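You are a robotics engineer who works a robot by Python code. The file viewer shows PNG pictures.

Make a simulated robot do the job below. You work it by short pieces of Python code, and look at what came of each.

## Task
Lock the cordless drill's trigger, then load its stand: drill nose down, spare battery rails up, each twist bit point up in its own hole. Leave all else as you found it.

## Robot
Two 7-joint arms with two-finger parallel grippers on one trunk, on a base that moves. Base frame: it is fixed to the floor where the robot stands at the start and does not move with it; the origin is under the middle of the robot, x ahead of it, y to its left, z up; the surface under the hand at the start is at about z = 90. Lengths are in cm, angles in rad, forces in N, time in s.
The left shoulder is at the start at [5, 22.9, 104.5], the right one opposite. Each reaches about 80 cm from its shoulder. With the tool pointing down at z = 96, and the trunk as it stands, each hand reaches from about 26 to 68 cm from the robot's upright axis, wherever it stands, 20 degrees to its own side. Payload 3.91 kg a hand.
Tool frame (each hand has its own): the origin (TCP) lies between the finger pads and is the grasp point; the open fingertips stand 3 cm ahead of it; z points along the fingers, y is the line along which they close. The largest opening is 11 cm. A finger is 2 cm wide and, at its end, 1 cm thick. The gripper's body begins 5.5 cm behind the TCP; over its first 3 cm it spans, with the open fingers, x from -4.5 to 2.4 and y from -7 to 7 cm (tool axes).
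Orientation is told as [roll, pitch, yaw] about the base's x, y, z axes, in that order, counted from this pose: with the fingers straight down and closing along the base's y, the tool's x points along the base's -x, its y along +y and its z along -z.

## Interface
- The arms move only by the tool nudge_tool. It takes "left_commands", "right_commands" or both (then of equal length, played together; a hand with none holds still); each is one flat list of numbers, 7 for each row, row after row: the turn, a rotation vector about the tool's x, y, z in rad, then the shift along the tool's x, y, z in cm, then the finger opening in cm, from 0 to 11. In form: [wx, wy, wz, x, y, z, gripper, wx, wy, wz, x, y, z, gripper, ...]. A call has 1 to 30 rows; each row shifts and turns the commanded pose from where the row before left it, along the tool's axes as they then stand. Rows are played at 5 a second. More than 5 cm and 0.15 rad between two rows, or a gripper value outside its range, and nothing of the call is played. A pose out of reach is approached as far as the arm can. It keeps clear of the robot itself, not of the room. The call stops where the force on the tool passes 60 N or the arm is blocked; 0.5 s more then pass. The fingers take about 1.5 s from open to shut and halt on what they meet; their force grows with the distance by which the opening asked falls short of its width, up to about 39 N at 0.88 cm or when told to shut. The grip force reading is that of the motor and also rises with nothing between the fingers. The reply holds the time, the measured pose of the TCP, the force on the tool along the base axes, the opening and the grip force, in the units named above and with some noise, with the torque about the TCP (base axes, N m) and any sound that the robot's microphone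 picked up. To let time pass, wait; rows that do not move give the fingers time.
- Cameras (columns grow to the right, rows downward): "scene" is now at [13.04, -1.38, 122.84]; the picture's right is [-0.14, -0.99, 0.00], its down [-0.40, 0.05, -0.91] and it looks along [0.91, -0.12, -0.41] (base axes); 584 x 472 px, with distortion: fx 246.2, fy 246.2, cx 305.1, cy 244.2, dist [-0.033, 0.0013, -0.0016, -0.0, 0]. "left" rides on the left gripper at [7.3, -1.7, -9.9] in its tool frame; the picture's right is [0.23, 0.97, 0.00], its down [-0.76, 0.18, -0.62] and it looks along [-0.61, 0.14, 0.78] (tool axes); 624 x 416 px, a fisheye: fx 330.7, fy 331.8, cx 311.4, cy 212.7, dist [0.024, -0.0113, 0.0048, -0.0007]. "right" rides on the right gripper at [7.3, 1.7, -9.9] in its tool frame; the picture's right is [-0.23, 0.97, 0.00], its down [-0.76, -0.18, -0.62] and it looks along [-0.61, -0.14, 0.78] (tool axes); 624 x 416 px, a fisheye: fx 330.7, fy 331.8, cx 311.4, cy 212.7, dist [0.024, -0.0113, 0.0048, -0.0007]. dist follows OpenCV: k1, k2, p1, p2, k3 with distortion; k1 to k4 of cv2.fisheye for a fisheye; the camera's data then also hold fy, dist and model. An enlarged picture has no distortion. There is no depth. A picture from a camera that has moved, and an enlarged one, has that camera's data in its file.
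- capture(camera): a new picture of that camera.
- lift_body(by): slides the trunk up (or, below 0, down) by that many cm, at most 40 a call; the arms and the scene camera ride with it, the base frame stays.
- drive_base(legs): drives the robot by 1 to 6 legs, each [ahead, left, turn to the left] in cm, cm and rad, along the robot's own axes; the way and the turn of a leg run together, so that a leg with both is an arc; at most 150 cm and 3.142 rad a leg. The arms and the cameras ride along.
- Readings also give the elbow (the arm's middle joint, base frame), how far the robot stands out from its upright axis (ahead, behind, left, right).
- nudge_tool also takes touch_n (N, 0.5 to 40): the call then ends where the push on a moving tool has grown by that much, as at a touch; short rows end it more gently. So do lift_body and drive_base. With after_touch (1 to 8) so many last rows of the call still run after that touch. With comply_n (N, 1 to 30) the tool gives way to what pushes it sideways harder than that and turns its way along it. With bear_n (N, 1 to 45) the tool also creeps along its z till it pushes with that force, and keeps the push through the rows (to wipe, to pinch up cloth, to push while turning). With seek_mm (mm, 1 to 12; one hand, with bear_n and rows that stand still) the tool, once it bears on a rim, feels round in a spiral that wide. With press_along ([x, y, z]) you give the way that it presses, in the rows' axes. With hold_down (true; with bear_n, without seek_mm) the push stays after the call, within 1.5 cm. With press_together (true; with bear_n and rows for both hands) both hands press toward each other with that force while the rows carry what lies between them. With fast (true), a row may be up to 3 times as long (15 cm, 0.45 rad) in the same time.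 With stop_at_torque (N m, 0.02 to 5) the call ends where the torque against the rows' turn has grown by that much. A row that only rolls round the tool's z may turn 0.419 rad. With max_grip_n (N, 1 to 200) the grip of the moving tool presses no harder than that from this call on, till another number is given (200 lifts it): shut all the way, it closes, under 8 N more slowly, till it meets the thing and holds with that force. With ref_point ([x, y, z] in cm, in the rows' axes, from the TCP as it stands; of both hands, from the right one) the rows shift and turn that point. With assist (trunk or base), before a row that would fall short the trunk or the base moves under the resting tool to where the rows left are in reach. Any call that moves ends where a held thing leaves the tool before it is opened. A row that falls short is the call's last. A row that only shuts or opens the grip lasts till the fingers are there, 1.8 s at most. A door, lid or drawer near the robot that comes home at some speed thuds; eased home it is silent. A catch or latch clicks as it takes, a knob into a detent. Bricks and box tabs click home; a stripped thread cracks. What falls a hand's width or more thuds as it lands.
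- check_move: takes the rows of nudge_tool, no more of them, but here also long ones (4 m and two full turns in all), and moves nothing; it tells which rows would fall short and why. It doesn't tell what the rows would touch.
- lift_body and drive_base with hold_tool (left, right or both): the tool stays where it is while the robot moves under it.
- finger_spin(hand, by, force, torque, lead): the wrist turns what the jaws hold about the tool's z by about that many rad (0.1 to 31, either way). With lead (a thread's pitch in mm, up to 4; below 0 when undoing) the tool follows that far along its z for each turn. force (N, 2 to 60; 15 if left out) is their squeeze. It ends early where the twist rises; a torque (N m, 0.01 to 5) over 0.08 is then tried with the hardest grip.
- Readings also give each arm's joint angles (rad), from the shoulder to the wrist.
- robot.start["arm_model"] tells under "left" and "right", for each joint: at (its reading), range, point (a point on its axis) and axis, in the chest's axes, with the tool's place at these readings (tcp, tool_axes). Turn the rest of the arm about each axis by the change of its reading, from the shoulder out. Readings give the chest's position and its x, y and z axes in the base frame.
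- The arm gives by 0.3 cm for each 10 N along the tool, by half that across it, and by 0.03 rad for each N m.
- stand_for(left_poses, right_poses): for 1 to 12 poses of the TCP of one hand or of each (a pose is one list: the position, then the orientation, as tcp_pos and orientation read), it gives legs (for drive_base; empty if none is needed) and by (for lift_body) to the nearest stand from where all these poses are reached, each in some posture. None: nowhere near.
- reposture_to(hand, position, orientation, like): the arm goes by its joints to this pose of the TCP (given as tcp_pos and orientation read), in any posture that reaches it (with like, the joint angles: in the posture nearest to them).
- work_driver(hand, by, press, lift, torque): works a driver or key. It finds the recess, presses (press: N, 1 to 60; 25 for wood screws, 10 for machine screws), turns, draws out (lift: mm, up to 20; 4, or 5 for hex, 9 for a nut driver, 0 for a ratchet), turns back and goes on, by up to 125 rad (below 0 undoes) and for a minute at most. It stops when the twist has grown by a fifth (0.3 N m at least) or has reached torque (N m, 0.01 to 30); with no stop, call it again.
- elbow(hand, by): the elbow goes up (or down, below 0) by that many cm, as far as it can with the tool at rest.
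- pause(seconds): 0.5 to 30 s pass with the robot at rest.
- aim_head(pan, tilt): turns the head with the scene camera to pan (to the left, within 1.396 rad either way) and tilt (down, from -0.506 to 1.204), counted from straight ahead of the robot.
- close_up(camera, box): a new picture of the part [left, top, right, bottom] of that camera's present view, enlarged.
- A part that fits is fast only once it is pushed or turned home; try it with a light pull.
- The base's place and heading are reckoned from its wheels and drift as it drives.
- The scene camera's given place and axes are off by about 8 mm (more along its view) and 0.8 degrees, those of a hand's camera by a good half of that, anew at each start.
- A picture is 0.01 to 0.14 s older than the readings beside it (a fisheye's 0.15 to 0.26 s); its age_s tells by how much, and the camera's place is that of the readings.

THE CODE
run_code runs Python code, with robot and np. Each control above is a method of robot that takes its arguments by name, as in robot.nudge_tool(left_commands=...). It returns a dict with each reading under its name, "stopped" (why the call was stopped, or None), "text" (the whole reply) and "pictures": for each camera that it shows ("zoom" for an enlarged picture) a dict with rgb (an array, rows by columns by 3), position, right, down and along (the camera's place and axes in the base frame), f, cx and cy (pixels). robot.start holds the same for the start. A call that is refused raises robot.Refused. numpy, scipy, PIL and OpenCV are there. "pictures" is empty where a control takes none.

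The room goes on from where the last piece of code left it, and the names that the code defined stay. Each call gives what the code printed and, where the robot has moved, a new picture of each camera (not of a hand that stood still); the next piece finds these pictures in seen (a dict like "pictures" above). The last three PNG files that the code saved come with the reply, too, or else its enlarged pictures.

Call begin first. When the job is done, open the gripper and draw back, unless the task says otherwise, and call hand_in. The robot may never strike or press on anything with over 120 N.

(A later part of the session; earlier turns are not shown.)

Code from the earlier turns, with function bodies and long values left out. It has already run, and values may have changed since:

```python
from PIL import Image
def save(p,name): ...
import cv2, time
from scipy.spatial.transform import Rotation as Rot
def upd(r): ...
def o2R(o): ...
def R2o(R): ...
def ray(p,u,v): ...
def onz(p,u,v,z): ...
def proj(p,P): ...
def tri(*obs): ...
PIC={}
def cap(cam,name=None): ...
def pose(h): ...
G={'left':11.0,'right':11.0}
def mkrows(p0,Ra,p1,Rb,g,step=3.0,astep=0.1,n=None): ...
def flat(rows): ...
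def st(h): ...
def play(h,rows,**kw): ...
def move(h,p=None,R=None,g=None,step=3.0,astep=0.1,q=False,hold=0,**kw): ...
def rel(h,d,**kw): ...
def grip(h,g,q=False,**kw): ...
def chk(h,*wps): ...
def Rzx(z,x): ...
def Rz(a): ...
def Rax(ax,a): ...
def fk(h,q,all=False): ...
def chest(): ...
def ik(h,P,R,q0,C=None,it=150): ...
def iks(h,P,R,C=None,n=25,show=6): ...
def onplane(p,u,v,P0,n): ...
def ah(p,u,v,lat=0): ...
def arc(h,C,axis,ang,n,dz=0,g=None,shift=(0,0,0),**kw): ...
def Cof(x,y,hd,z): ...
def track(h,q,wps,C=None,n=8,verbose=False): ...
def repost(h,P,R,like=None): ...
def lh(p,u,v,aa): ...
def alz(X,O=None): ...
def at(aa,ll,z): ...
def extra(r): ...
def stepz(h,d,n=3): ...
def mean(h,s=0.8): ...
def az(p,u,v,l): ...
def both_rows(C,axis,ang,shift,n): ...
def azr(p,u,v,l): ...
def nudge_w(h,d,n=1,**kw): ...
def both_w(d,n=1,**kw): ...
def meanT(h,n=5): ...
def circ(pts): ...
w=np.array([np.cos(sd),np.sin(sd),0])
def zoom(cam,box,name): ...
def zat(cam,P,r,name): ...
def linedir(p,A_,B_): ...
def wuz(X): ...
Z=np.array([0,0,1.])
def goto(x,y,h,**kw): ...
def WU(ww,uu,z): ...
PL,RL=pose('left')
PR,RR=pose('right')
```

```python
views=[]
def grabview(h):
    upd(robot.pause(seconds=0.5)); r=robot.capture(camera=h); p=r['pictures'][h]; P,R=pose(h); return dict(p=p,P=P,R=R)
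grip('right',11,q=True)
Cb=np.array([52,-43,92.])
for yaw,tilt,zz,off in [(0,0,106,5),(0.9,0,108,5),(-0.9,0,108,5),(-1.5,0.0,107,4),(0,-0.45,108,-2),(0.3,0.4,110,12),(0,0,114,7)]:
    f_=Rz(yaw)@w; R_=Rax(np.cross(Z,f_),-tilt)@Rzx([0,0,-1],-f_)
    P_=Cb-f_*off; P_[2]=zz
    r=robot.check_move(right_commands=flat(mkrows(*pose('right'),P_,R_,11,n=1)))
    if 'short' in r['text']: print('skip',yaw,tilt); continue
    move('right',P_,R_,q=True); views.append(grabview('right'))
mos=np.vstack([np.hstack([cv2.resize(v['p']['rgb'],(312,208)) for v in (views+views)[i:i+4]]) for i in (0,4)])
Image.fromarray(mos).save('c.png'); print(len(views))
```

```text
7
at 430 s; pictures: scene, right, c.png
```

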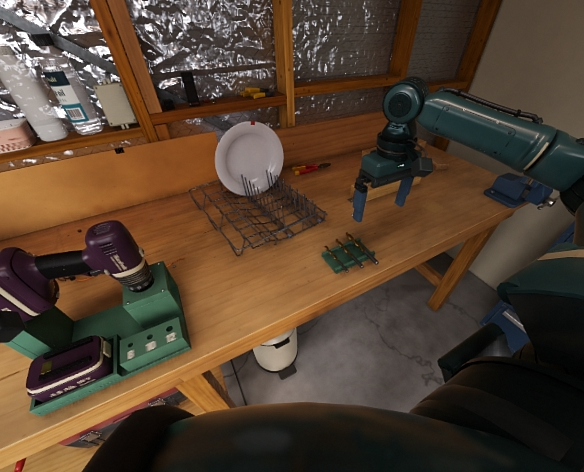

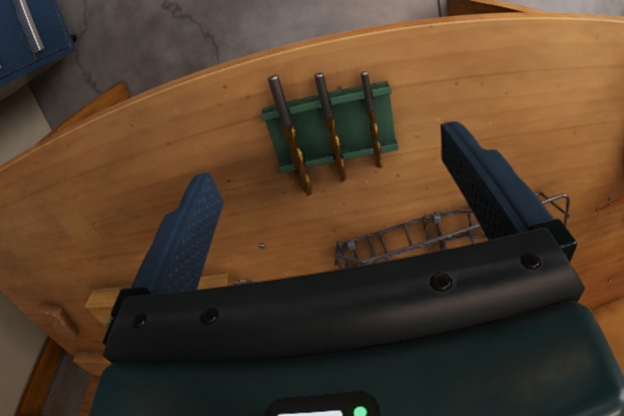

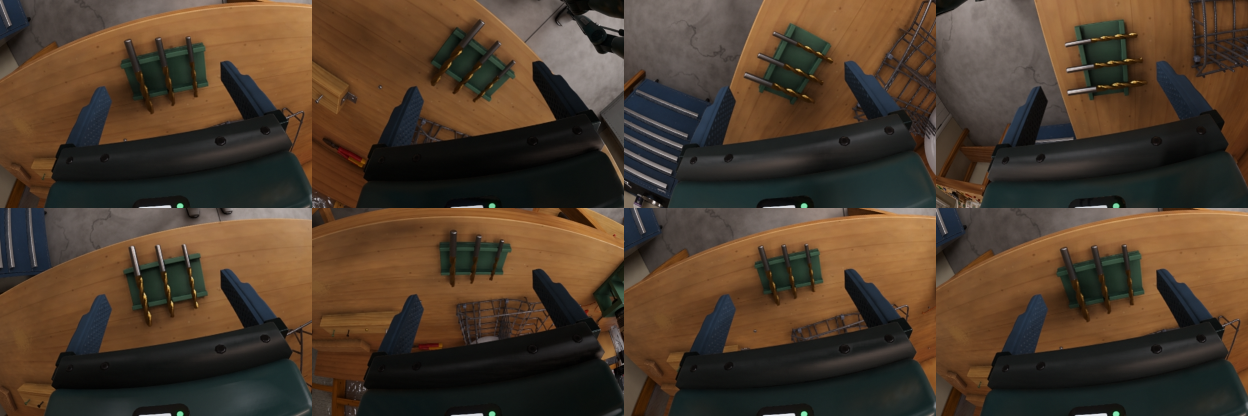

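```python
from scipy.optimize import least_squares
def projN(p,P):
    c=(P-p['position'])@np.column_stack([p['right'],p['down'],p['along']])
    r=np.hypot(c[...,0],c[...,1]); t=np.arctan2(r,c[...,2]); k=p['dist']; td=t*(1+k[0]*t**2+k[1]*t**4+k[2]*t**6+k[3]*t**8)
    return np.stack([p['cx']+p['f']*td*c[...,0]/np.maximum(r,1e-9),p['cy']+p['fy']*td*c[...,1]/np.maximum(r,1e-9)],-1)
def corr(p,x):
    q=dict(p); A=np.column_stack([p['right'],p['down'],p['along']]); A2=A@Rot.from_rotvec(x[3:6]).as_matrix()
    q['position']=p['position']+A@x[:3]; q['right'],q['down'],q['along']=A2.T; return q
def calib(views,x0,y0,W=44,res=0.06,x=None):
    x=np.r_[np.zeros(6),90.] if x is None else x
    n=int(W/res); gx,gy=np.meshgrid(x0+np.arange(n)*res,y0+np.arange(n)*res)
    for it in range(2):
        Gd=np.stack([gx,gy,np.full_like(gx,x[6])],-1); O_=[];M_=[];PC=[]
        for v in views:
            p=corr(v['p'],x); PC.append(p); uv=projN(p,Gd).astype(np.float32)
            im=cv2.remap(p['rgb'],uv[...,0],uv[...,1],cv2.INTER_CUBIC); f=im.astype(np.float32)+1
            m=(f[...,0]>1.3*f[...,1])&(f[...,0]<2.4*f[...,1])&(f[...,1]>1.3*f[...,2])&(f[...,0]>70)&(uv[...,0]>3)&(uv[...,0]<620)&(uv[...,1]>3)&(uv[...,1]<300)
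            m=cv2.erode(m.astype(np.uint8),np.ones((9,9),np.uint8))
            g=np.log(f.sum(-1)); g=cv2.GaussianBlur(g,(0,0),1.5)-cv2.GaussianBlur(g,(0,0),7)
            O_.append(g);M_.append(m)
        obs=[];h=24;s=22 if it==0 else 8
        for i in range(len(views)):
            for j in range(i+1,len(views)):
                for cy in range(h+s,n-h-s,30):
                    for cx in range(h+s,n-h-s,30):
                        if M_[i][cy-h:cy+h,cx-h:cx+h].min()==0 or M_[j][cy-h:cy+h,cx-h:cx+h].min()==0: continue
                        R_=cv2.matchTemplate(O_[j][cy-h-s:cy+h+s,cx-h-s:cx+h+s],O_[i][cy-h:cy+h,cx-h:cx+h],cv2.TM_CCOEFF_NORMED)
                        yy,xx=np.unravel_index(R_.argmax(),R_.shape)
                        if R_.max()<0.75 or min(yy,xx)<3 or max(yy,xx)>2*s-3: continue
                        cxx=2*R_[yy,xx]-R_[yy,xx-1]-R_[yy,xx+1]; cyy=2*R_[yy,xx]-R_[yy-1,xx]-R_[yy+1,xx]
                        if min(cxx,cyy)<0.012: continue
                        dx=xx-s+0.5*(R_[yy,xx+1]-R_[yy,xx-1])/cxx; dy=yy-s+0.5*(R_[yy+1,xx]-R_[yy-1,xx])/cyy
                        A=np.array([x0+cx*res,y0+cy*res,x[6]]); B=A+[dx*res,dy*res,0]
                        def loc(p,P): d=(P-p['position'])@np.column_stack([p['right'],p['down'],p['along']]); return d/np.linalg.norm(d)
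                        obs.append((i,j,loc(PC[i],A),loc(PC[j],B)))
        I=np.array([o[0] for o in obs]);J=np.array([o[1] for o in obs]);DA=np.array([o[2] for o in obs]);DB=np.array([o[3] for o in obs])
        def resid(x):
            ps=[corr(v['p'],x) for v in views]; Os=np.array([p['position'] for p in ps]); As=np.array([np.column_stack([p['right'],p['down'],p['along']]) for p in ps])
            def hit(K,D): d=np.einsum('nij,nj->ni',As[K],D); return (Os[K]+d*((x[6]-Os[K][:,2])/d[:,2])[:,None])[:,:2]
            return np.r_[(hit(I,DA)-hit(J,DB)).ravel(),x[:3]*0.1,x[3:6]*5]
        r0_=resid(x); sol=least_squares(resid,x,loss='soft_l1',f_scale=0.04); x=sol.x
        print(len(obs),'median err',np.median(np.abs(r0_)),'->',np.median(np.abs(sol.fun)),x.round(4))
    return x
XR=calib(views,40,-66)
```

```text
342 median err 0.19948981272061062 -> 0.061293861494448265 [-0.6    0.189 -0.971 -0.008 -0.005  0.007 90.159]
431 median err 0.06237776362813463 -> 0.060028392167938094 [-0.622  0.184 -1.034 -0.009 -0.004  0.006 90.141]
at 430 s; pictures: none, as the robot has not moved
```

```python
z_=zoom('right',[170,100,480,230],'fz'); P,R=pose('right')
im=z_['rgb'].copy()
for p,col in ((z_,(255,0,0)),(corr(z_,XR),(0,255,0))):
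    for sx in(1,-1):
        for sy in (1,-1):
            c=proj(p,P+R@np.array([sx,sy*5.5,3])); cv2.circle(im,(int(round(c[0])),int(round(c[1]))),2,col,-1)
Image.fromarray(im).resize((1248,1248*im.shape[0]//im.shape[1]),Image.LANCZOS).save('c.png')
q1z=corr(PIC['q1z'],XR)
move('right',[48,-42,103],Rzx([0,0,-1],-w),q=True); upd(robot.pause(seconds=0.5))
zat('right',[52,-43,92.4],125,'q2z')
```

```text
at 432 s; pictures: scene, right, fz.png, c.png, q2z.png
```

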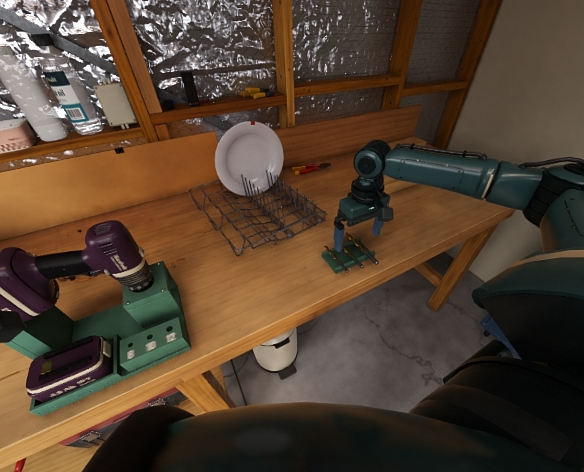

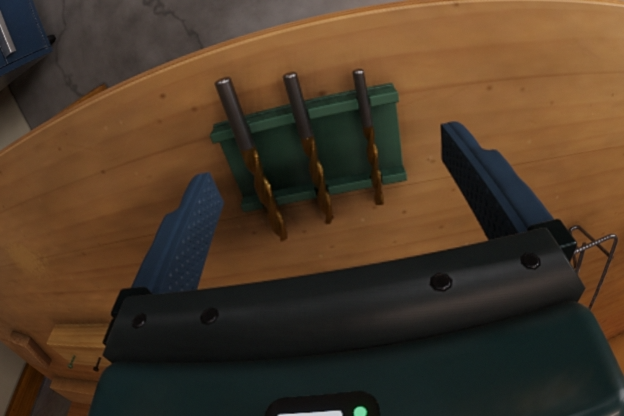

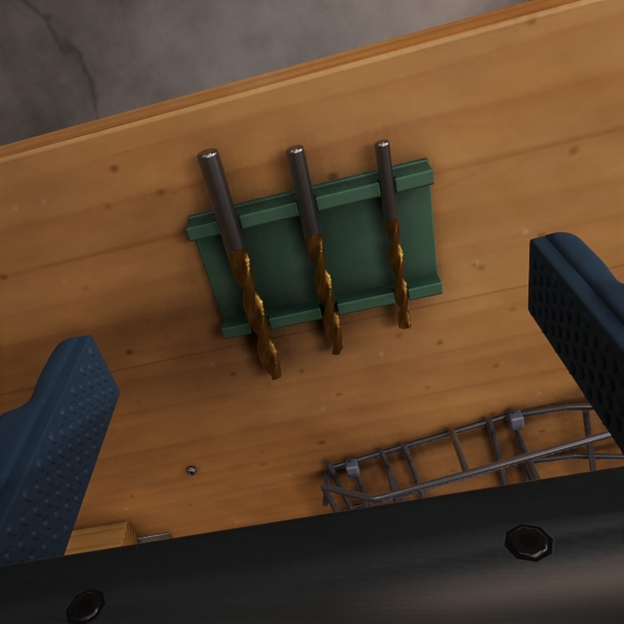

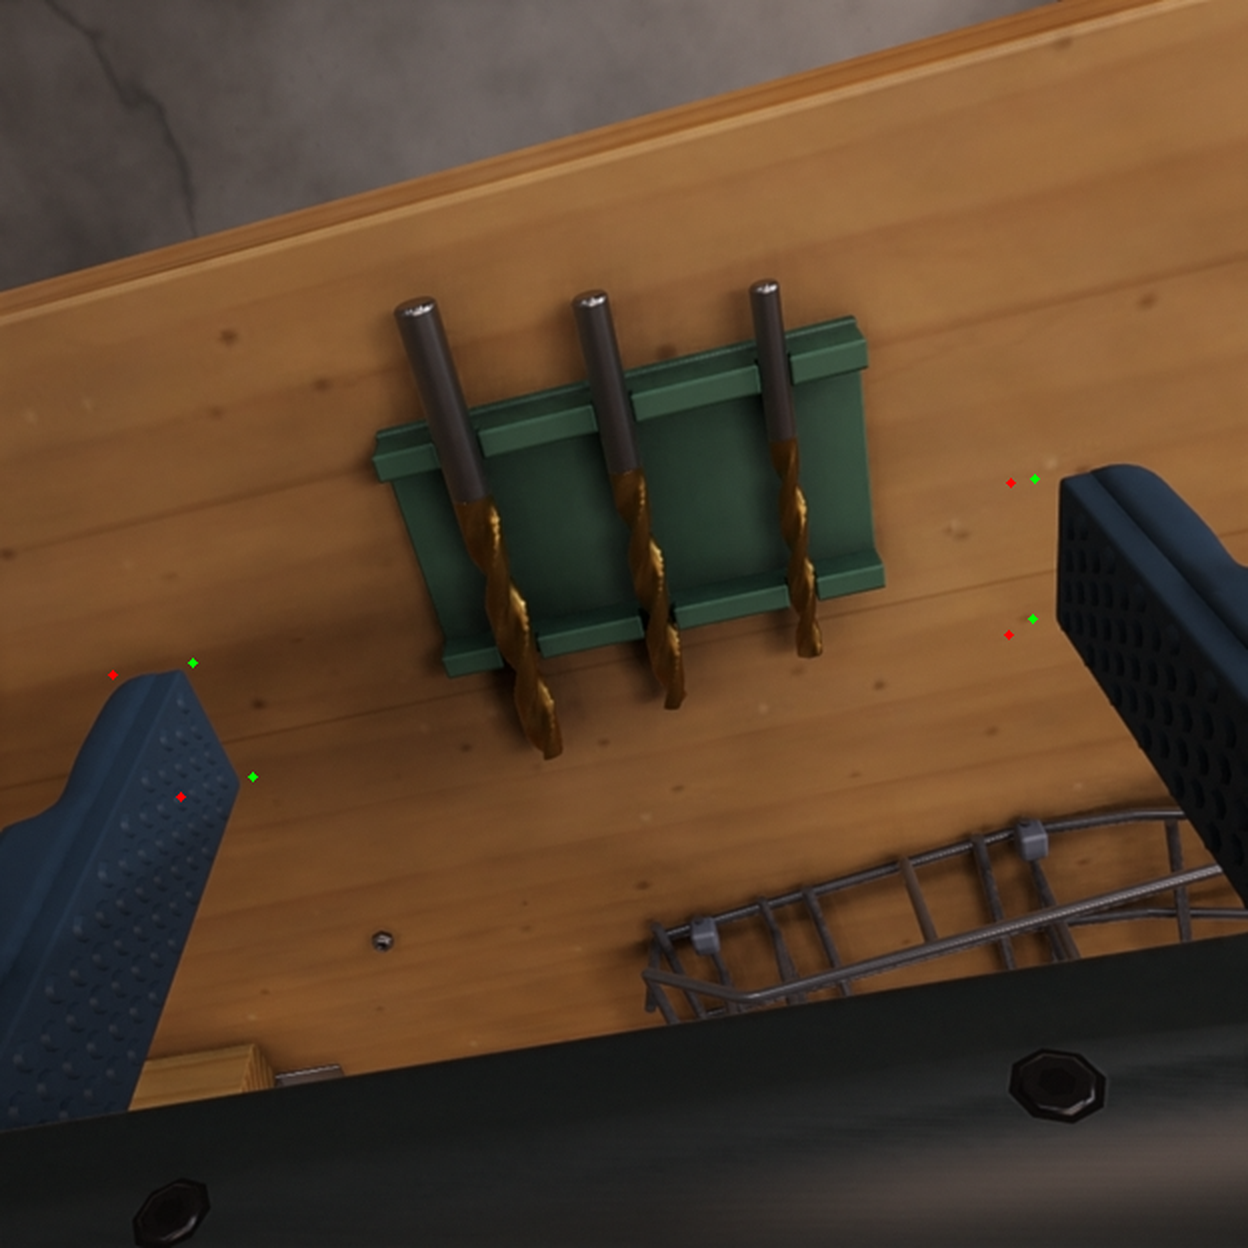

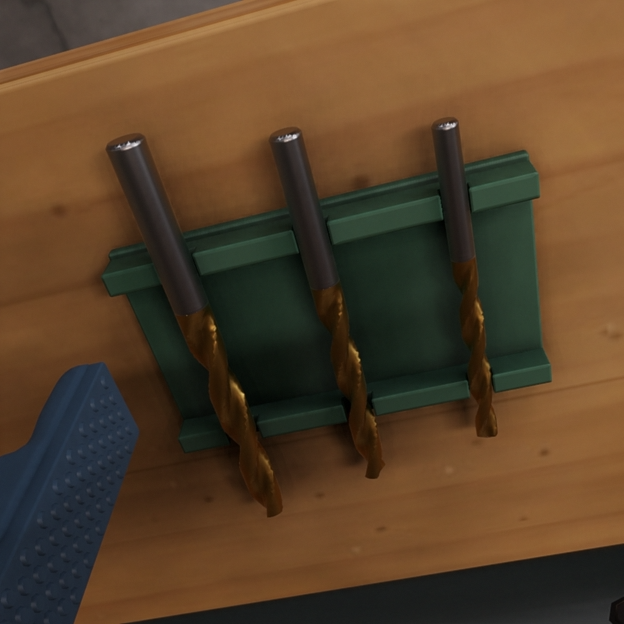

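```python
f_=Rz(-1.4)@w; R_=Rax(np.cross(Z,f_),-0.35)@Rzx([0,0,-1],-f_); P_=Cb-f_*9; P_[2]=103
move('right',P_,R_); upd(robot.pause(seconds=0.5))
zat('right',[52,-43,92.4],120,'q3z')
```

```text
right pos [49.37, -34.32, 102.79] ori [0.004, -0.349, -1.273] F [-0.3, -0.9, 0.3] T [0.01, -0.03, -0.05] w 10.98 gf 0.1 
   q [1.316, 0.899, -1.461, 1.768, 1.126, -1.733, 2.246] el [29.28, -51.87, 122.77] stopped None chest [-1.47, -9.46, 127.73]
at 436 s; pictures: scene, right, q3z.png
```

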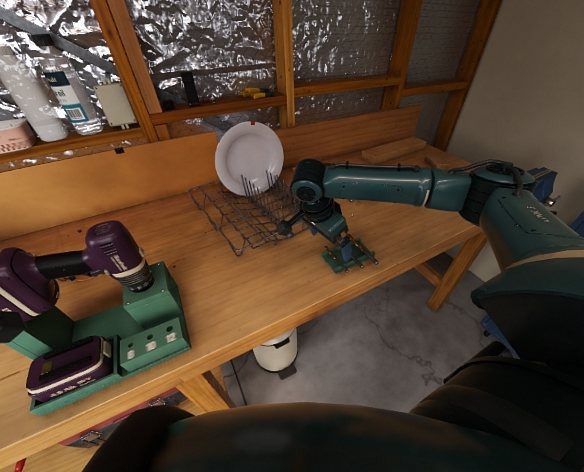

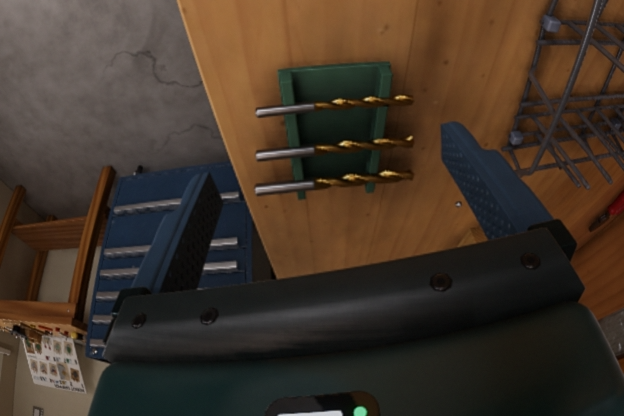

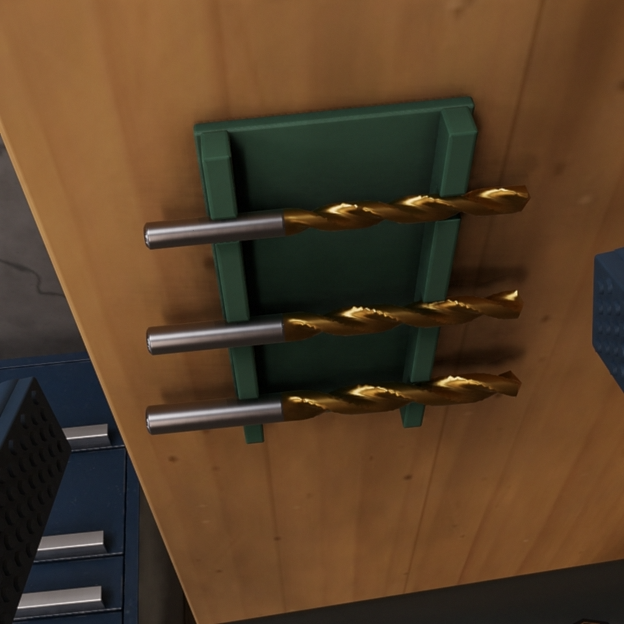

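```python
q2z=corr(PIC['q2z'],XR); q3z=corr(PIC['q3z'],XR)
bits={}
for n,(e2,e3,t2,t3,m2,m3,wd) in {8:((445,124),(147,236),(487,436),(529,198),(464,261),(285,223),((451,262),(476,259))),10:((286,135),(149,341),(375,477),(521,303),(327,289),(284,330),((313,291),(341,286))),12:((126,142),(149,420),(275,515),(521,383),(193,313),(282,408),((176,315),(209,308)))}.items():
    E,e1=tri((q2z,*e2),(q3z,*e3)); T_,e2_=tri((q2z,*t2),(q3z,*t3)); M,e3_=tri((q2z,*m2),(q3z,*m3))
    d=T_-E; bits[n]=(E,d/np.linalg.norm(d)); print(n,E,T_,M,e1,e2_,e3_,'len',np.linalg.norm(d).round(2),'hd',np.arctan2(d[1],d[0]).round(3),'dia',np.linalg.norm(onz(q2z,*wd[0],E[2])-onz(q2z,*wd[1],E[2])).round(2))
for k,(A_,B_) in dict(bar1in=((539,197),(231,157)),bar1out=((538,172),(204,159)),bar2in=((549,364),(450,135)),bar2out=((551,380),(478,133))).items():
    X,e=tri((q2z,*A_),(q3z,*B_)); print(k,X,e,[(n,round(float((X-bits[n][0])@w),2)) for n in bits])
```

```text
8 [ 46.104 -39.402  91.921] [ 57.624 -37.907  91.848] [ 50.275 -38.84   91.974] [0.02, 0.02] [0.04, 0.04] [0.0, 0.0] len 11.62 hd 0.129 dia 0.8
10 [ 45.885 -43.942  92.072] [ 59.041 -42.313  91.962] [ 50.637 -43.29   92.23 ] [0.02, 0.02] [0.04, 0.04] [0.02, 0.02] len 13.26 hd 0.123 dia 0.93
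12 [ 45.586 -48.523  92.176] [ 60.532 -46.571  92.176] [ 50.971 -47.786  92.305] [0.04, 0.04] [0.01, 0.01] [0.04, 0.04] len 15.07 hd 0.13 dia 1.16
bar1in [ 48.525 -36.602  91.941] [0.06, 0.06] [(8, 2.77), (10, 3.59), (12, 4.49)]
bar1out [ 47.781 -36.684  91.931] [0.06, 0.06] [(8, 2.02), (10, 2.84), (12, 3.75)]
bar2in [ 54.545 -35.818  91.92 ] [0.03, 0.03] [(8, 8.84), (10, 9.66), (12, 10.56)]
bar2out [ 55.267 -35.702  91.944] [0.07, 0.07] [(8, 9.57), (10, 10.39), (12, 11.3)]
at 436 s; pictures: none, as the robot has not moved
```

```python
pit=np.radians(20); hb=0.128; bdir=np.array([np.cos(hb),np.sin(hb),0])
Rbp=Rzx(-Z*np.cos(pit)-bdir*np.sin(pit),-bdir)
gd={8:6.2,10:6.8,12:7.5}
def pickpose(n):
    E=bits[n][0]; Gp=E+bdir*gd[n]; Gp[2]=E[2]-0.08; return Gp-Rbp[:,2]*2.2
Pk=pickpose(8); print(Pk)
r=chk('right',(Pk+[0,0,8],Rbp),(Pk,Rbp))
move('right',Pk+[0,0,8],Rbp,g=3.0,q=True)
move('right',Pk+[0,0,2.5],Rbp,step=1.0); upd(robot.pause(seconds=0.5))
zoom('right',[230,20,430,260],'q4z')
```

```text
[ 52.999 -38.514  93.908]
every row is in reach
right pos [52.94, -38.59, 96.37] ori [-0.002, 0.347, 0.124] F [-0.9, -0.2, 0.0] T [0.0, 0.03, -0.02] w 3.06 gf 0.0 
   q [1.271, 0.742, -1.459, 1.044, 1.525, -1.712, 0.298] el [31.96, -48.11, 120.34] stopped None chest [-1.46, -9.55, 127.29]
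at 442 s; pictures: scene, right, q4z.png
```

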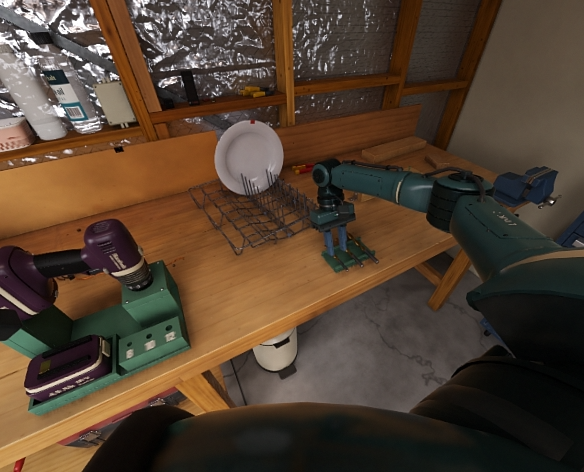

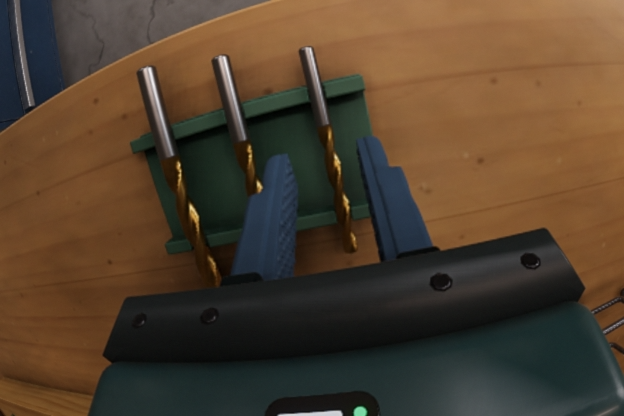

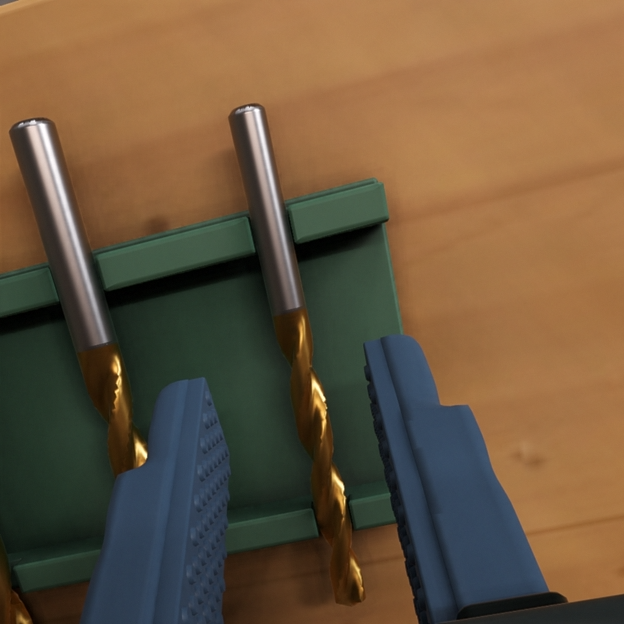

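```python
q4z=corr(PIC['q4z'],XR); P,R=pose('right')
for uv in ((246,109),(289,313),(350,602)): X=onz(q4z,*uv,91.92); print(X,R.T@(X-P))
r=move('right',Pk,Rbp,step=0.4,touch_n=3)
grip('right',1.5,q=True); grip('right',0); mean('right')
Pg8=pose('right')
zoom('right',[230,20,430,260],'q5z')
```

```text
[ 46.237 -39.316  91.92 ] [4.815 0.13  6.473]
[ 50.372 -38.775  91.92 ] [0.894 0.153 5.055]
[ 57.577 -37.829  91.92 ] [-5.939  0.195  2.584]
right pos [52.97, -38.44, 93.89] ori [0.002, 0.356, 0.126] F [0.2, -0.2, -0.4] T [0.0, -0.02, 0.01] w 3.06 gf 0.1 
   q [1.227, 0.703, -1.461, 0.974, 1.513, -1.674, 0.265] el [31.95, -47.27, 119.14] stopped None chest [-1.46, -9.54, 127.29]
right pos [52.97, -38.43, 93.89] ori [0.002, 0.356, 0.128] F [-0.9, 0.0, -1.0] T [0.02, -0.01, -0.01] w 0.64 gf 39.5 
   q [1.229, 0.702, -1.461, 0.974, 1.513, -1.674, 0.265] el [31.95, -47.27, 119.14] stopped None chest [-1.46, -9.54, 127.29]
right meanF [-0.13, 0.07, -0.18] T [0.02, 0.0, 0.04] pos [52.97, -38.42, 93.89]
at 447 s; pictures: scene, right, q5z.png
```

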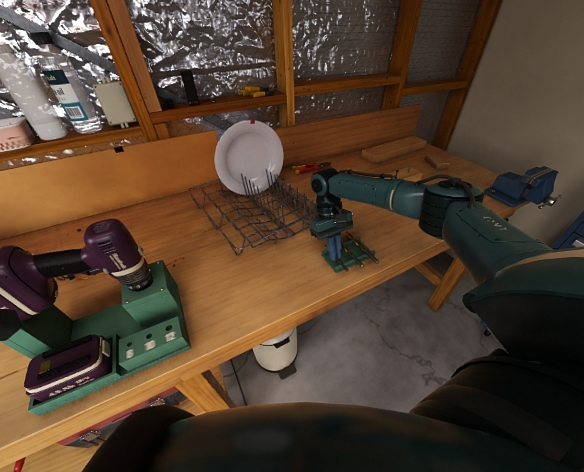

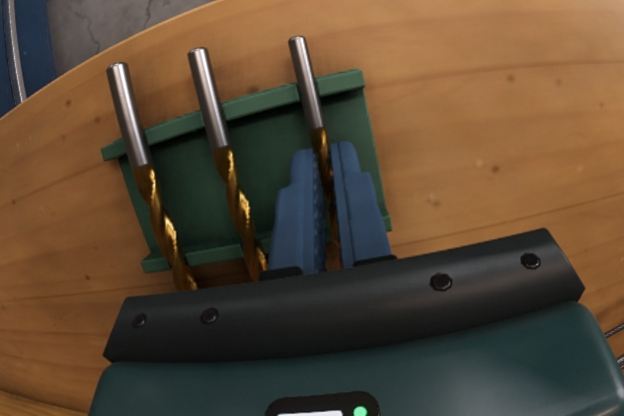

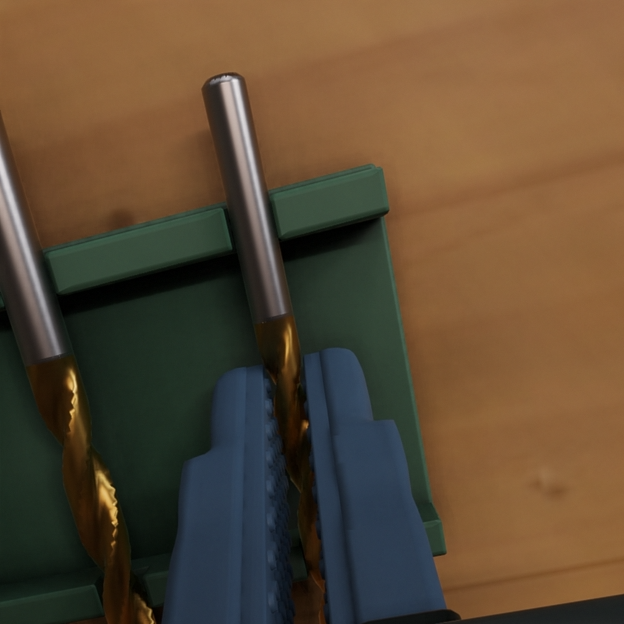

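```python
P,R=Pg8; Et=R.T@(np.array([46.2,-39.33,91.85])-P); bt=R.T@bdir; print(Et,bt)
Et[1]=0; bt[1]=0; bt/=np.linalg.norm(bt)
r=rel('right',[0,0,3],step=0.5); r=rel('right',[-2,2,12],step=2)
fl=np.array([np.cos(-0.72),np.sin(-0.72),0]); Rlv=Rzx(fl-0.12*Z,Z); Plv=np.array([26,25,101.])
r=chk('left',(Plv+[2,6,10],Rlv),(Plv,Rlv))
if 'short' in r['text']: iks('left',Plv,Rlv)
else:
    move('left',Plv+[2,6,10],Rlv,g=0,q=True); move('left',Plv,Rlv,touch_n=4)
fr=np.array([np.cos(0.8),np.sin(0.8),0])
def Rins_(bt,f):
    # tool orientation that makes bt vertical, tool z heading f
    zt=np.array([0,0,1.]); ft=zt-bt*(zt@bt); ft/=np.linalg.norm(ft)
    return np.column_stack([f,np.cross(Z,f),Z])@np.column_stack([ft,np.cross(bt,ft),bt]).T
Ri=Rins_(bt,fr); h8=np.array([42.3,12.6,95.0]); Ph8=h8+[0,0,4]-Ri@Et; print(Ph8,Ri)
r=chk('right',(np.array([42,-14,110.]),Ri),(Ph8-fr*4,Ri),(Ph8,Ri),(Ph8-[0,0,8],Ri))
```

```text
[ 5.691 -0.047  4.293] [-0.937  0.001 -0.349]
right pos [53.02, -38.55, 97.0] ori [0.004, 0.356, 0.128] F [-0.7, 0.1, -0.4] T [0.0, -0.01, 0.01] w 0.64 gf 39.3 
   q [1.269, 0.735, -1.44, 1.031, 1.52, -1.735, 0.291] el [32.11, -47.96, 120.21] stopped None chest [-1.47, -9.54, 127.29]
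right pos [50.88, -36.36, 108.75] ori [0.002, 0.356, 0.126] F [0.1, 0.4, -0.1] T [0.03, 0.03, 0.0] w 0.64 gf 38.2 
   q [1.506, 0.831, -1.501, 1.285, 1.684, -1.899, 0.476] el [31.28, -50.23, 126.2] stopped None chest [-1.5, -9.54, 127.65]
left hand would fall short: row 2 (row 2: joint 2, 3 at its end (1 is at the shoulder); short by 3.7 cm and 0.0 rad; another posture of the arm reaches the last pose; with assist the robot looks for a place from which the rows are in reach)
  m 0.49 [ 0.33  1.66 -1.39  2.02 -2.36 -0.85  0.13] el [ -3.  45. 128.] wr [ 12.  37. 103.]
  m 0.49 [-0.61  0.4   0.55  2.02 -1.12  1.12 -1.46] el [-15.  25. 104.] wr [ 12.  37. 103.]
  m 0.29 [-0.86  0.82  0.39  2.02 -0.59  0.76 -1.85] el [-17.  35. 113.] wr [ 12.  37. 103.]
  m 0.15 [-0.1  -0.13  0.99  2.02  1.54 -1.86  1.83] el [-1. 11. 97.] wr [ 12.  37. 103.]
  m 0.14 [-1.01  1.05  0.35  2.02 -0.16  0.66 -2.22] el [-14.  39. 118.] wr [ 12.  37. 103.]
  m 0.12 [-0.07 -0.15  1.01  2.02 -1.62  1.89 -1.31] el [-0. 11. 97.] wr [ 12.  37. 103.]
[ 40.879  11.137 105.831] [[-0.243 -0.717  0.653]
 [-0.25   0.697  0.672]
 [-0.937  0.    -0.349]]
every row is in reach
at 451 s; pictures: scene, right
```

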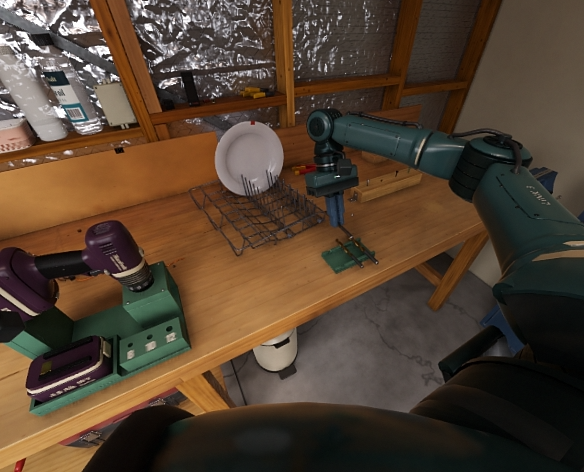

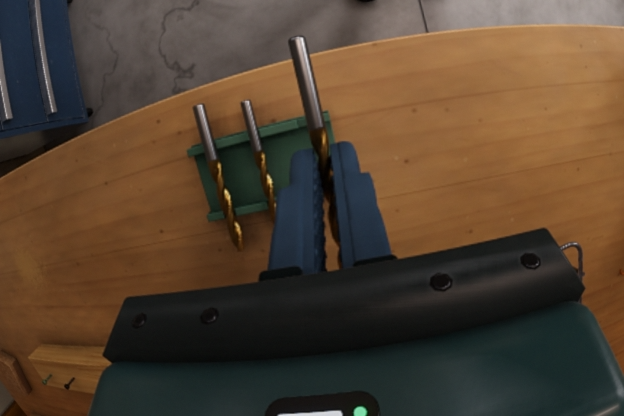

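```python
ok=None
for hdg,pd,Pc in [(-0.72,0.3,[26,25,102]),(-0.8,0.3,[28,27,102]),(-0.72,0.3,[26,25,105]),(-0.9,0.2,[30,27,104])]:
    fl=np.array([np.cos(hdg),np.sin(hdg),0]); R_=Rzx(fl-pd*Z,Z); P_=np.array(Pc,float)
    r=chk('left',(P_+[2,6,10],R_),(P_,R_))
    if 'short' not in r['text']: ok=(P_,R_); break
if ok:
    Plv,Rlv=ok; move('left',Plv+[2,6,10],Rlv,g=0,q=True); move('left',Plv,Rlv,touch_n=4)
move('right',[42,-14,110],Ri,step=2,astep=0.08,q=True)
move('right',Ph8-fr*4,Ri,step=2)
upd(robot.aim_head(pan=0.3,tilt=0.85))
zat('right',h8+[0,-3,0],110,'i1r')
zat('left',h8+[0,-3,2],80,'i1l')
```

```text
every row is in reach
left pos [25.89, 24.99, 101.88] ori [0.002, 1.28, 2.426] F [0.8, -0.3, -1.0] T [0.01, -0.03, -0.02] w 0.0 gf 28.2 
   q [1.948, 2.054, -2.576, 2.142, -0.377, 0.527, -1.939] el [-14.45, 39.75, 120.98] stopped None chest [-1.38, -9.47, 127.35]
right pos [37.99, 8.23, 105.63] ori [-0.017, -1.225, 0.813] F [-0.1, 0.5, -0.4] T [-0.02, -0.01, -0.02] w 0.64 gf 39.5 
   q [0.867, 0.232, -1.475, 1.993, -0.161, -1.114, 1.15] el [30.3, -34.03, 107.52] stopped None chest [-1.26, -9.5, 127.29]
at 469 s; pictures: scene, right, left, i1r.png, i1l.png
```

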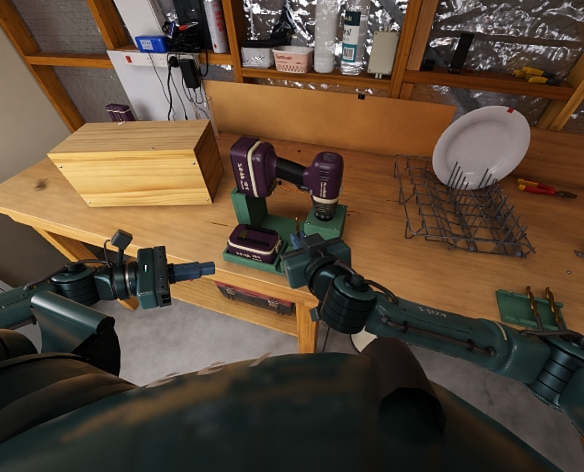

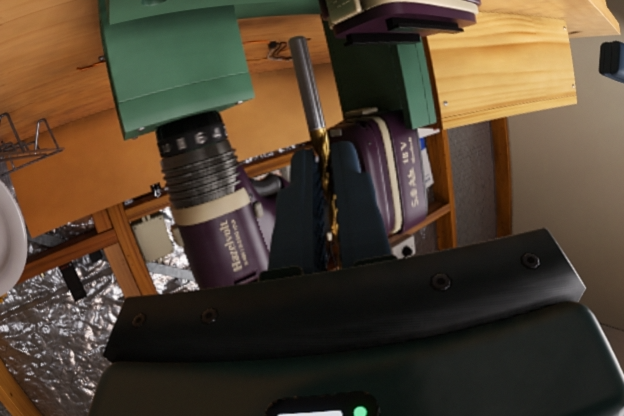

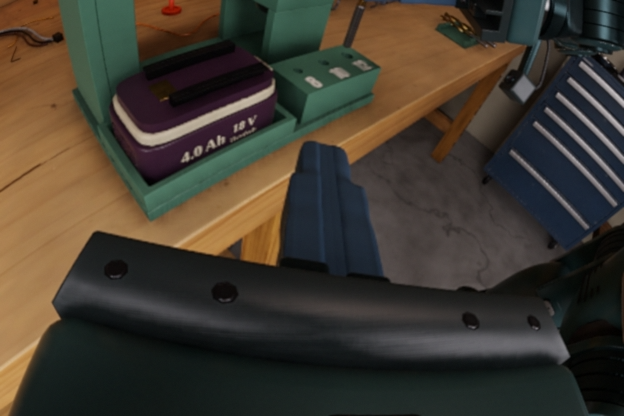

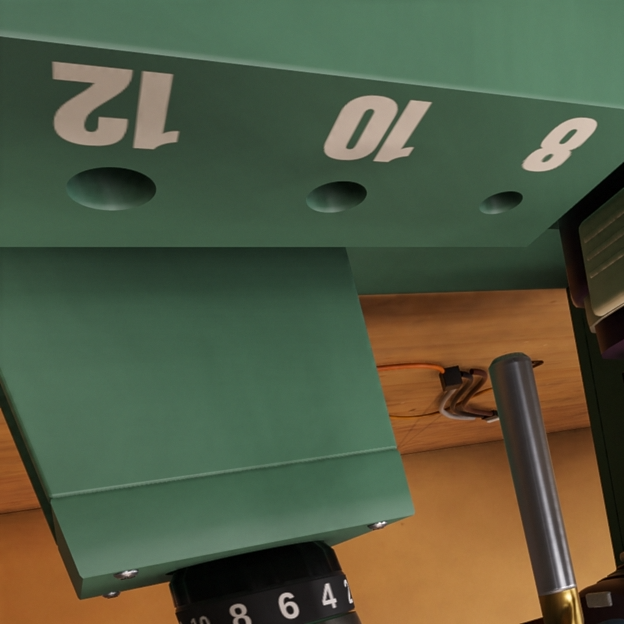

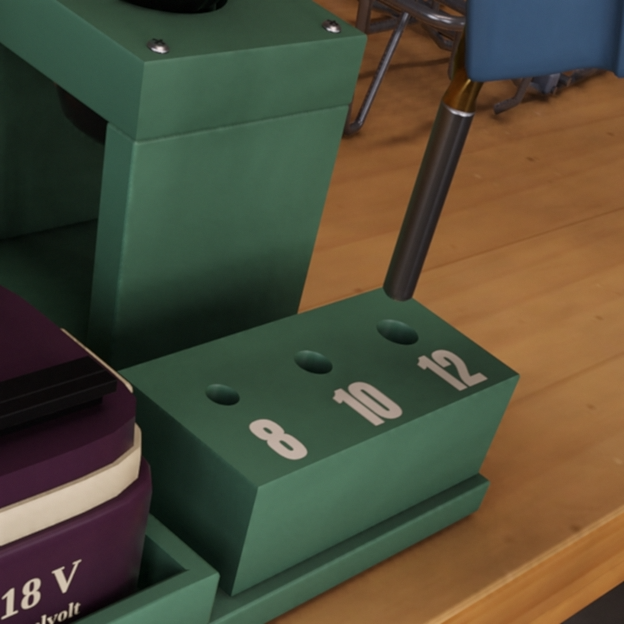

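```python
i1r=corr(PIC['i1r'],XR); i1l=PIC['i1l']
HO={}
for n,(A_,B_) in {8:((501,202),(222,395)),10:((336,196),(313,362)),12:((111,188),(397,332))}.items():
    X,e=tri((i1r,*A_),(i1l,*B_)); HO[n]=X; print(n,X,e)
print('dia',[np.linalg.norm(onz(i1r,*A_,HO[8][2])-onz(i1r,*B_,HO[8][2])) for A_,B_ in (((480,206),(523,199)),((306,200),(367,193)),((66,189),(156,188)))])
E,e=tri((i1r,510,360),(i1l,398,291)); M,e2=tri((i1r,557,593),(i1l,457,111)); print(E,e,M,e2)
def axis2(pa,A1,A2,pb,B1,B2):
    ax=np.cross(linedir(pa,A1,A2),linedir(pb,B1,B2)); return ax/np.linalg.norm(ax)*np.sign(ax[2])
print('axis',axis2(i1r,(509,362),(557,593),i1l,(398,288),(457,111)))
P,R=pose('right'); print('pred',P+R@Et,R@bt)
```

```text
8 [41.977 12.353 95.083] [0.0, 0.0]
10 [42.48   8.672 95.064] [0.01, 0.01]
12 [43.011  4.803 95.036] [0.02, 0.02]
dia [np.float64(0.9592581195157397), np.float64(1.1632599479050623), np.float64(1.3501890571942334)]
[39.529  9.522 98.83 ] [0.05, 0.05] [ 39.498   9.51  102.935] [0.06, 0.06]
axis [-0.011 -0.01   1.   ]
pred [39.485  9.56  98.904] [-0.009 -0.001  1.   ]
at 469 s; pictures: none, as the robot has not moved
```

```python
Et=R.T@(E-P); axm=np.array([-0.009,-0.005,1]); axm/=np.linalg.norm(axm); bt=R.T@axm
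def servo(h,Pt,Rt=None,tol=0.04,n=6):
    for i in range(n):
        P,R=pose(h); d=np.array(Pt)-P
        rv=np.zeros(3) if Rt is None else Rot.from_matrix(R.T@Rt).as_rotvec()
        if np.linalg.norm(d)<tol and np.linalg.norm(rv)<0.006: break
        k=1.0 if i==0 else 0.7
        play(h,[list(rv*k)+list(R.T@d*k)+[G[h]]]+[[0]*6+[G[h]]]*2)
    P,R=pose(h); print('servo err',(np.array(Pt)-P).round(3),i)
def hover(n,dz):
    Ri=Rins_(bt,fr); Pt=HO[n]+[0,0,dz]-Ri@Et
    move('right',Pt+[0,0,1.0],Ri,step=1.0,touch_n=3,q=True)
    for i in range(6):
        P,R=pose('right'); d=HO[n]+[0,0,dz]-(P+R@Et); rv=Rot.from_matrix(R.T@Ri).as_rotvec()
        if np.linalg.norm(d[:2])<0.035 and abs(d[2])<0.15: break
        k=1.0 if i==0 else 0.7
        play('right',[list(rv*k*(i==0))+list(R.T@d*k)+[G['right']]]+[[0]*6+[G['right']]]*2)
    P,R=pose('right'); print('end err',P+R@Et-HO[n],'axis',R@bt,i)
def look(n):
    upd(robot.pause(seconds=0.5))
    zat('right',HO[n]+[0,0,1],52,'jr'); zat('left',HO[n]+[0,0,1],52,'jl')
hover(8,0.5); look(8)
```

```text
end err [0.002 0.01  0.518] axis [-0.    -0.001  1.   ] 5
at 476 s; pictures: scene, right, jr.png, jl.png
```

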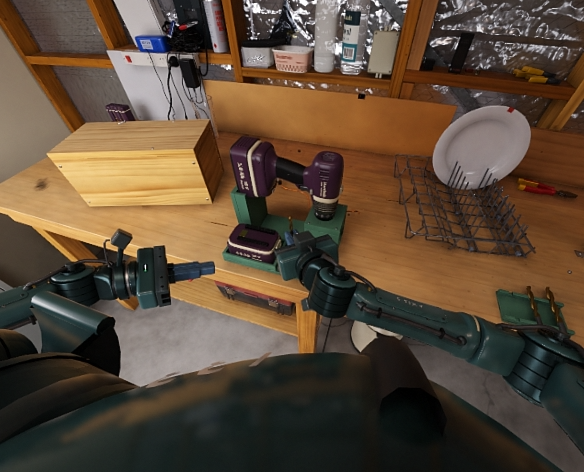

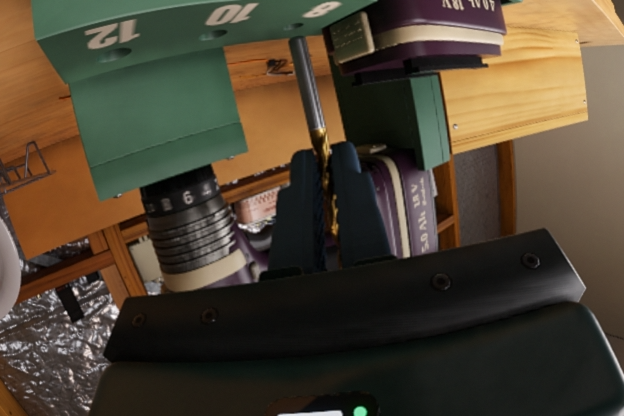

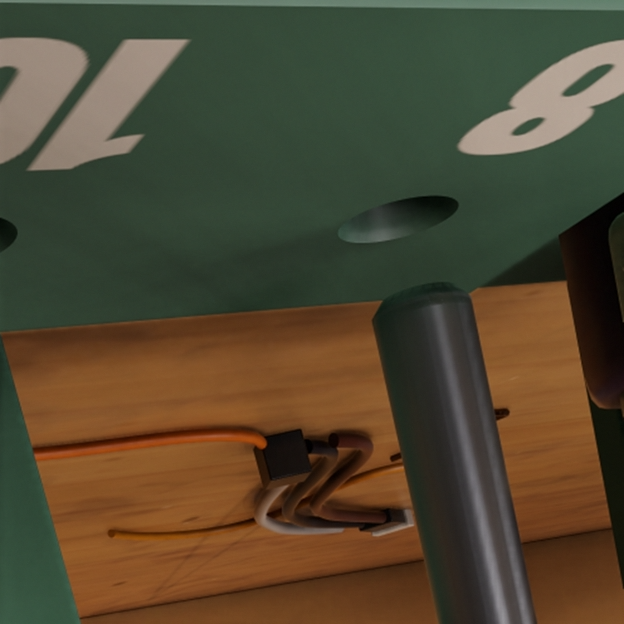

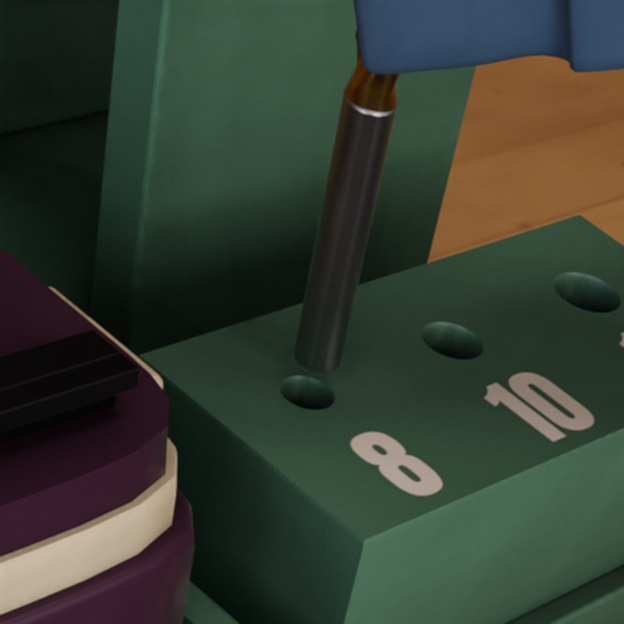

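```python
def offs(n,r_axis,r_hole,l_axis,l_hole):
    jr=corr(PIC['jr'],XR); jl=PIC['jl']; A=[];b=[]
    for p,axp,hp in ((jr,r_axis,r_hole),(jl,l_axis,l_hole)):
        nrm=linedir(p,*axp); nrm/=np.linalg.norm(nrm); Hh=onz(p,*hp,HO[n][2]); A.append(nrm[:2]); b.append((p['position']-Hh)@nrm)
    d=np.linalg.solve(np.array(A),np.array(b)); print('bit axis minus hole',d); return np.r_[d,0]
d=offs(8,((487,624),(423,310)),(398.5,219),((369,105),(318,358)),(307,392))
nudge_w('right',-d*0.8+[0,0,-0.2])
r=nudge_w('right',[0,0,-1.5],10,touch_n=2); P,R=pose('right'); print('end',P+R@Et-HO[8]); mean('right')
look(8)
```

```text
bit axis minus hole [-0.085 -0.015]
end [-0.029 -0.029 -1.244]
right meanF [0.03, 0.33, -0.28] T [0.0, 0.01, -0.01] pos [40.49, 10.93, 100.74]
at 480 s; pictures: scene, right, jr.png, jl.png
```

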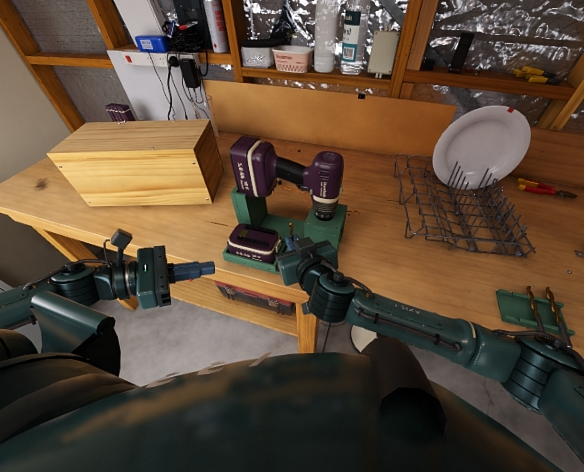

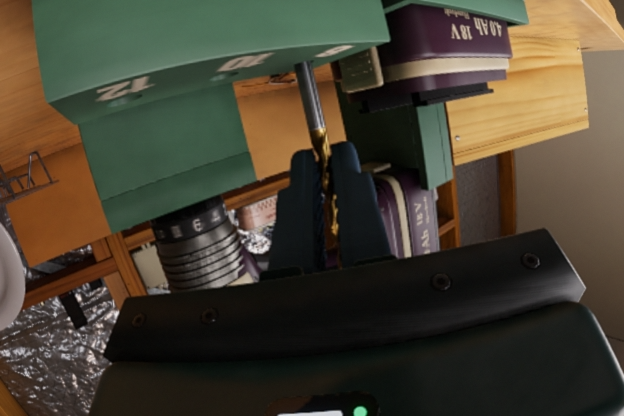

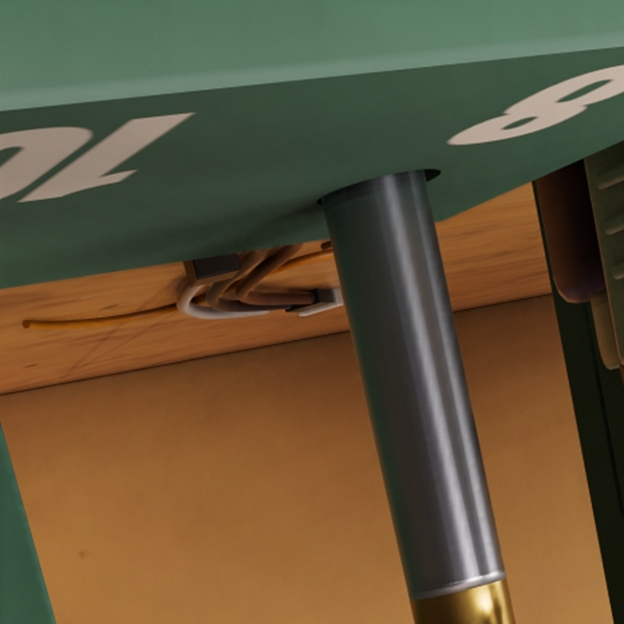

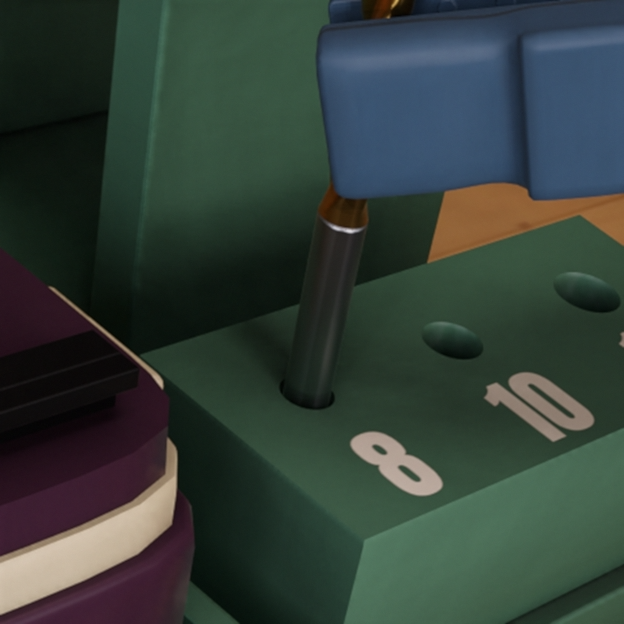

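```python
r=nudge_w('right',[0,0,-3.0],15,touch_n=3); P,R=pose('right'); print('end',P+R@Et-HO[8]); mean('right')
look(8)
```

```text
>> stopped in row 14 (right hand): the force on the tool changed by as much as was asked; the commanded pose now lies on the row's line, as far along as the tool got
end [ 0.169  0.182 -3.558]
right meanF [0.11, 0.11, 0.39] T [0.03, 0.01, 0.0] pos [40.66, 11.13, 98.43]
at 485 s; pictures: scene, right, jr.png, jl.png
```

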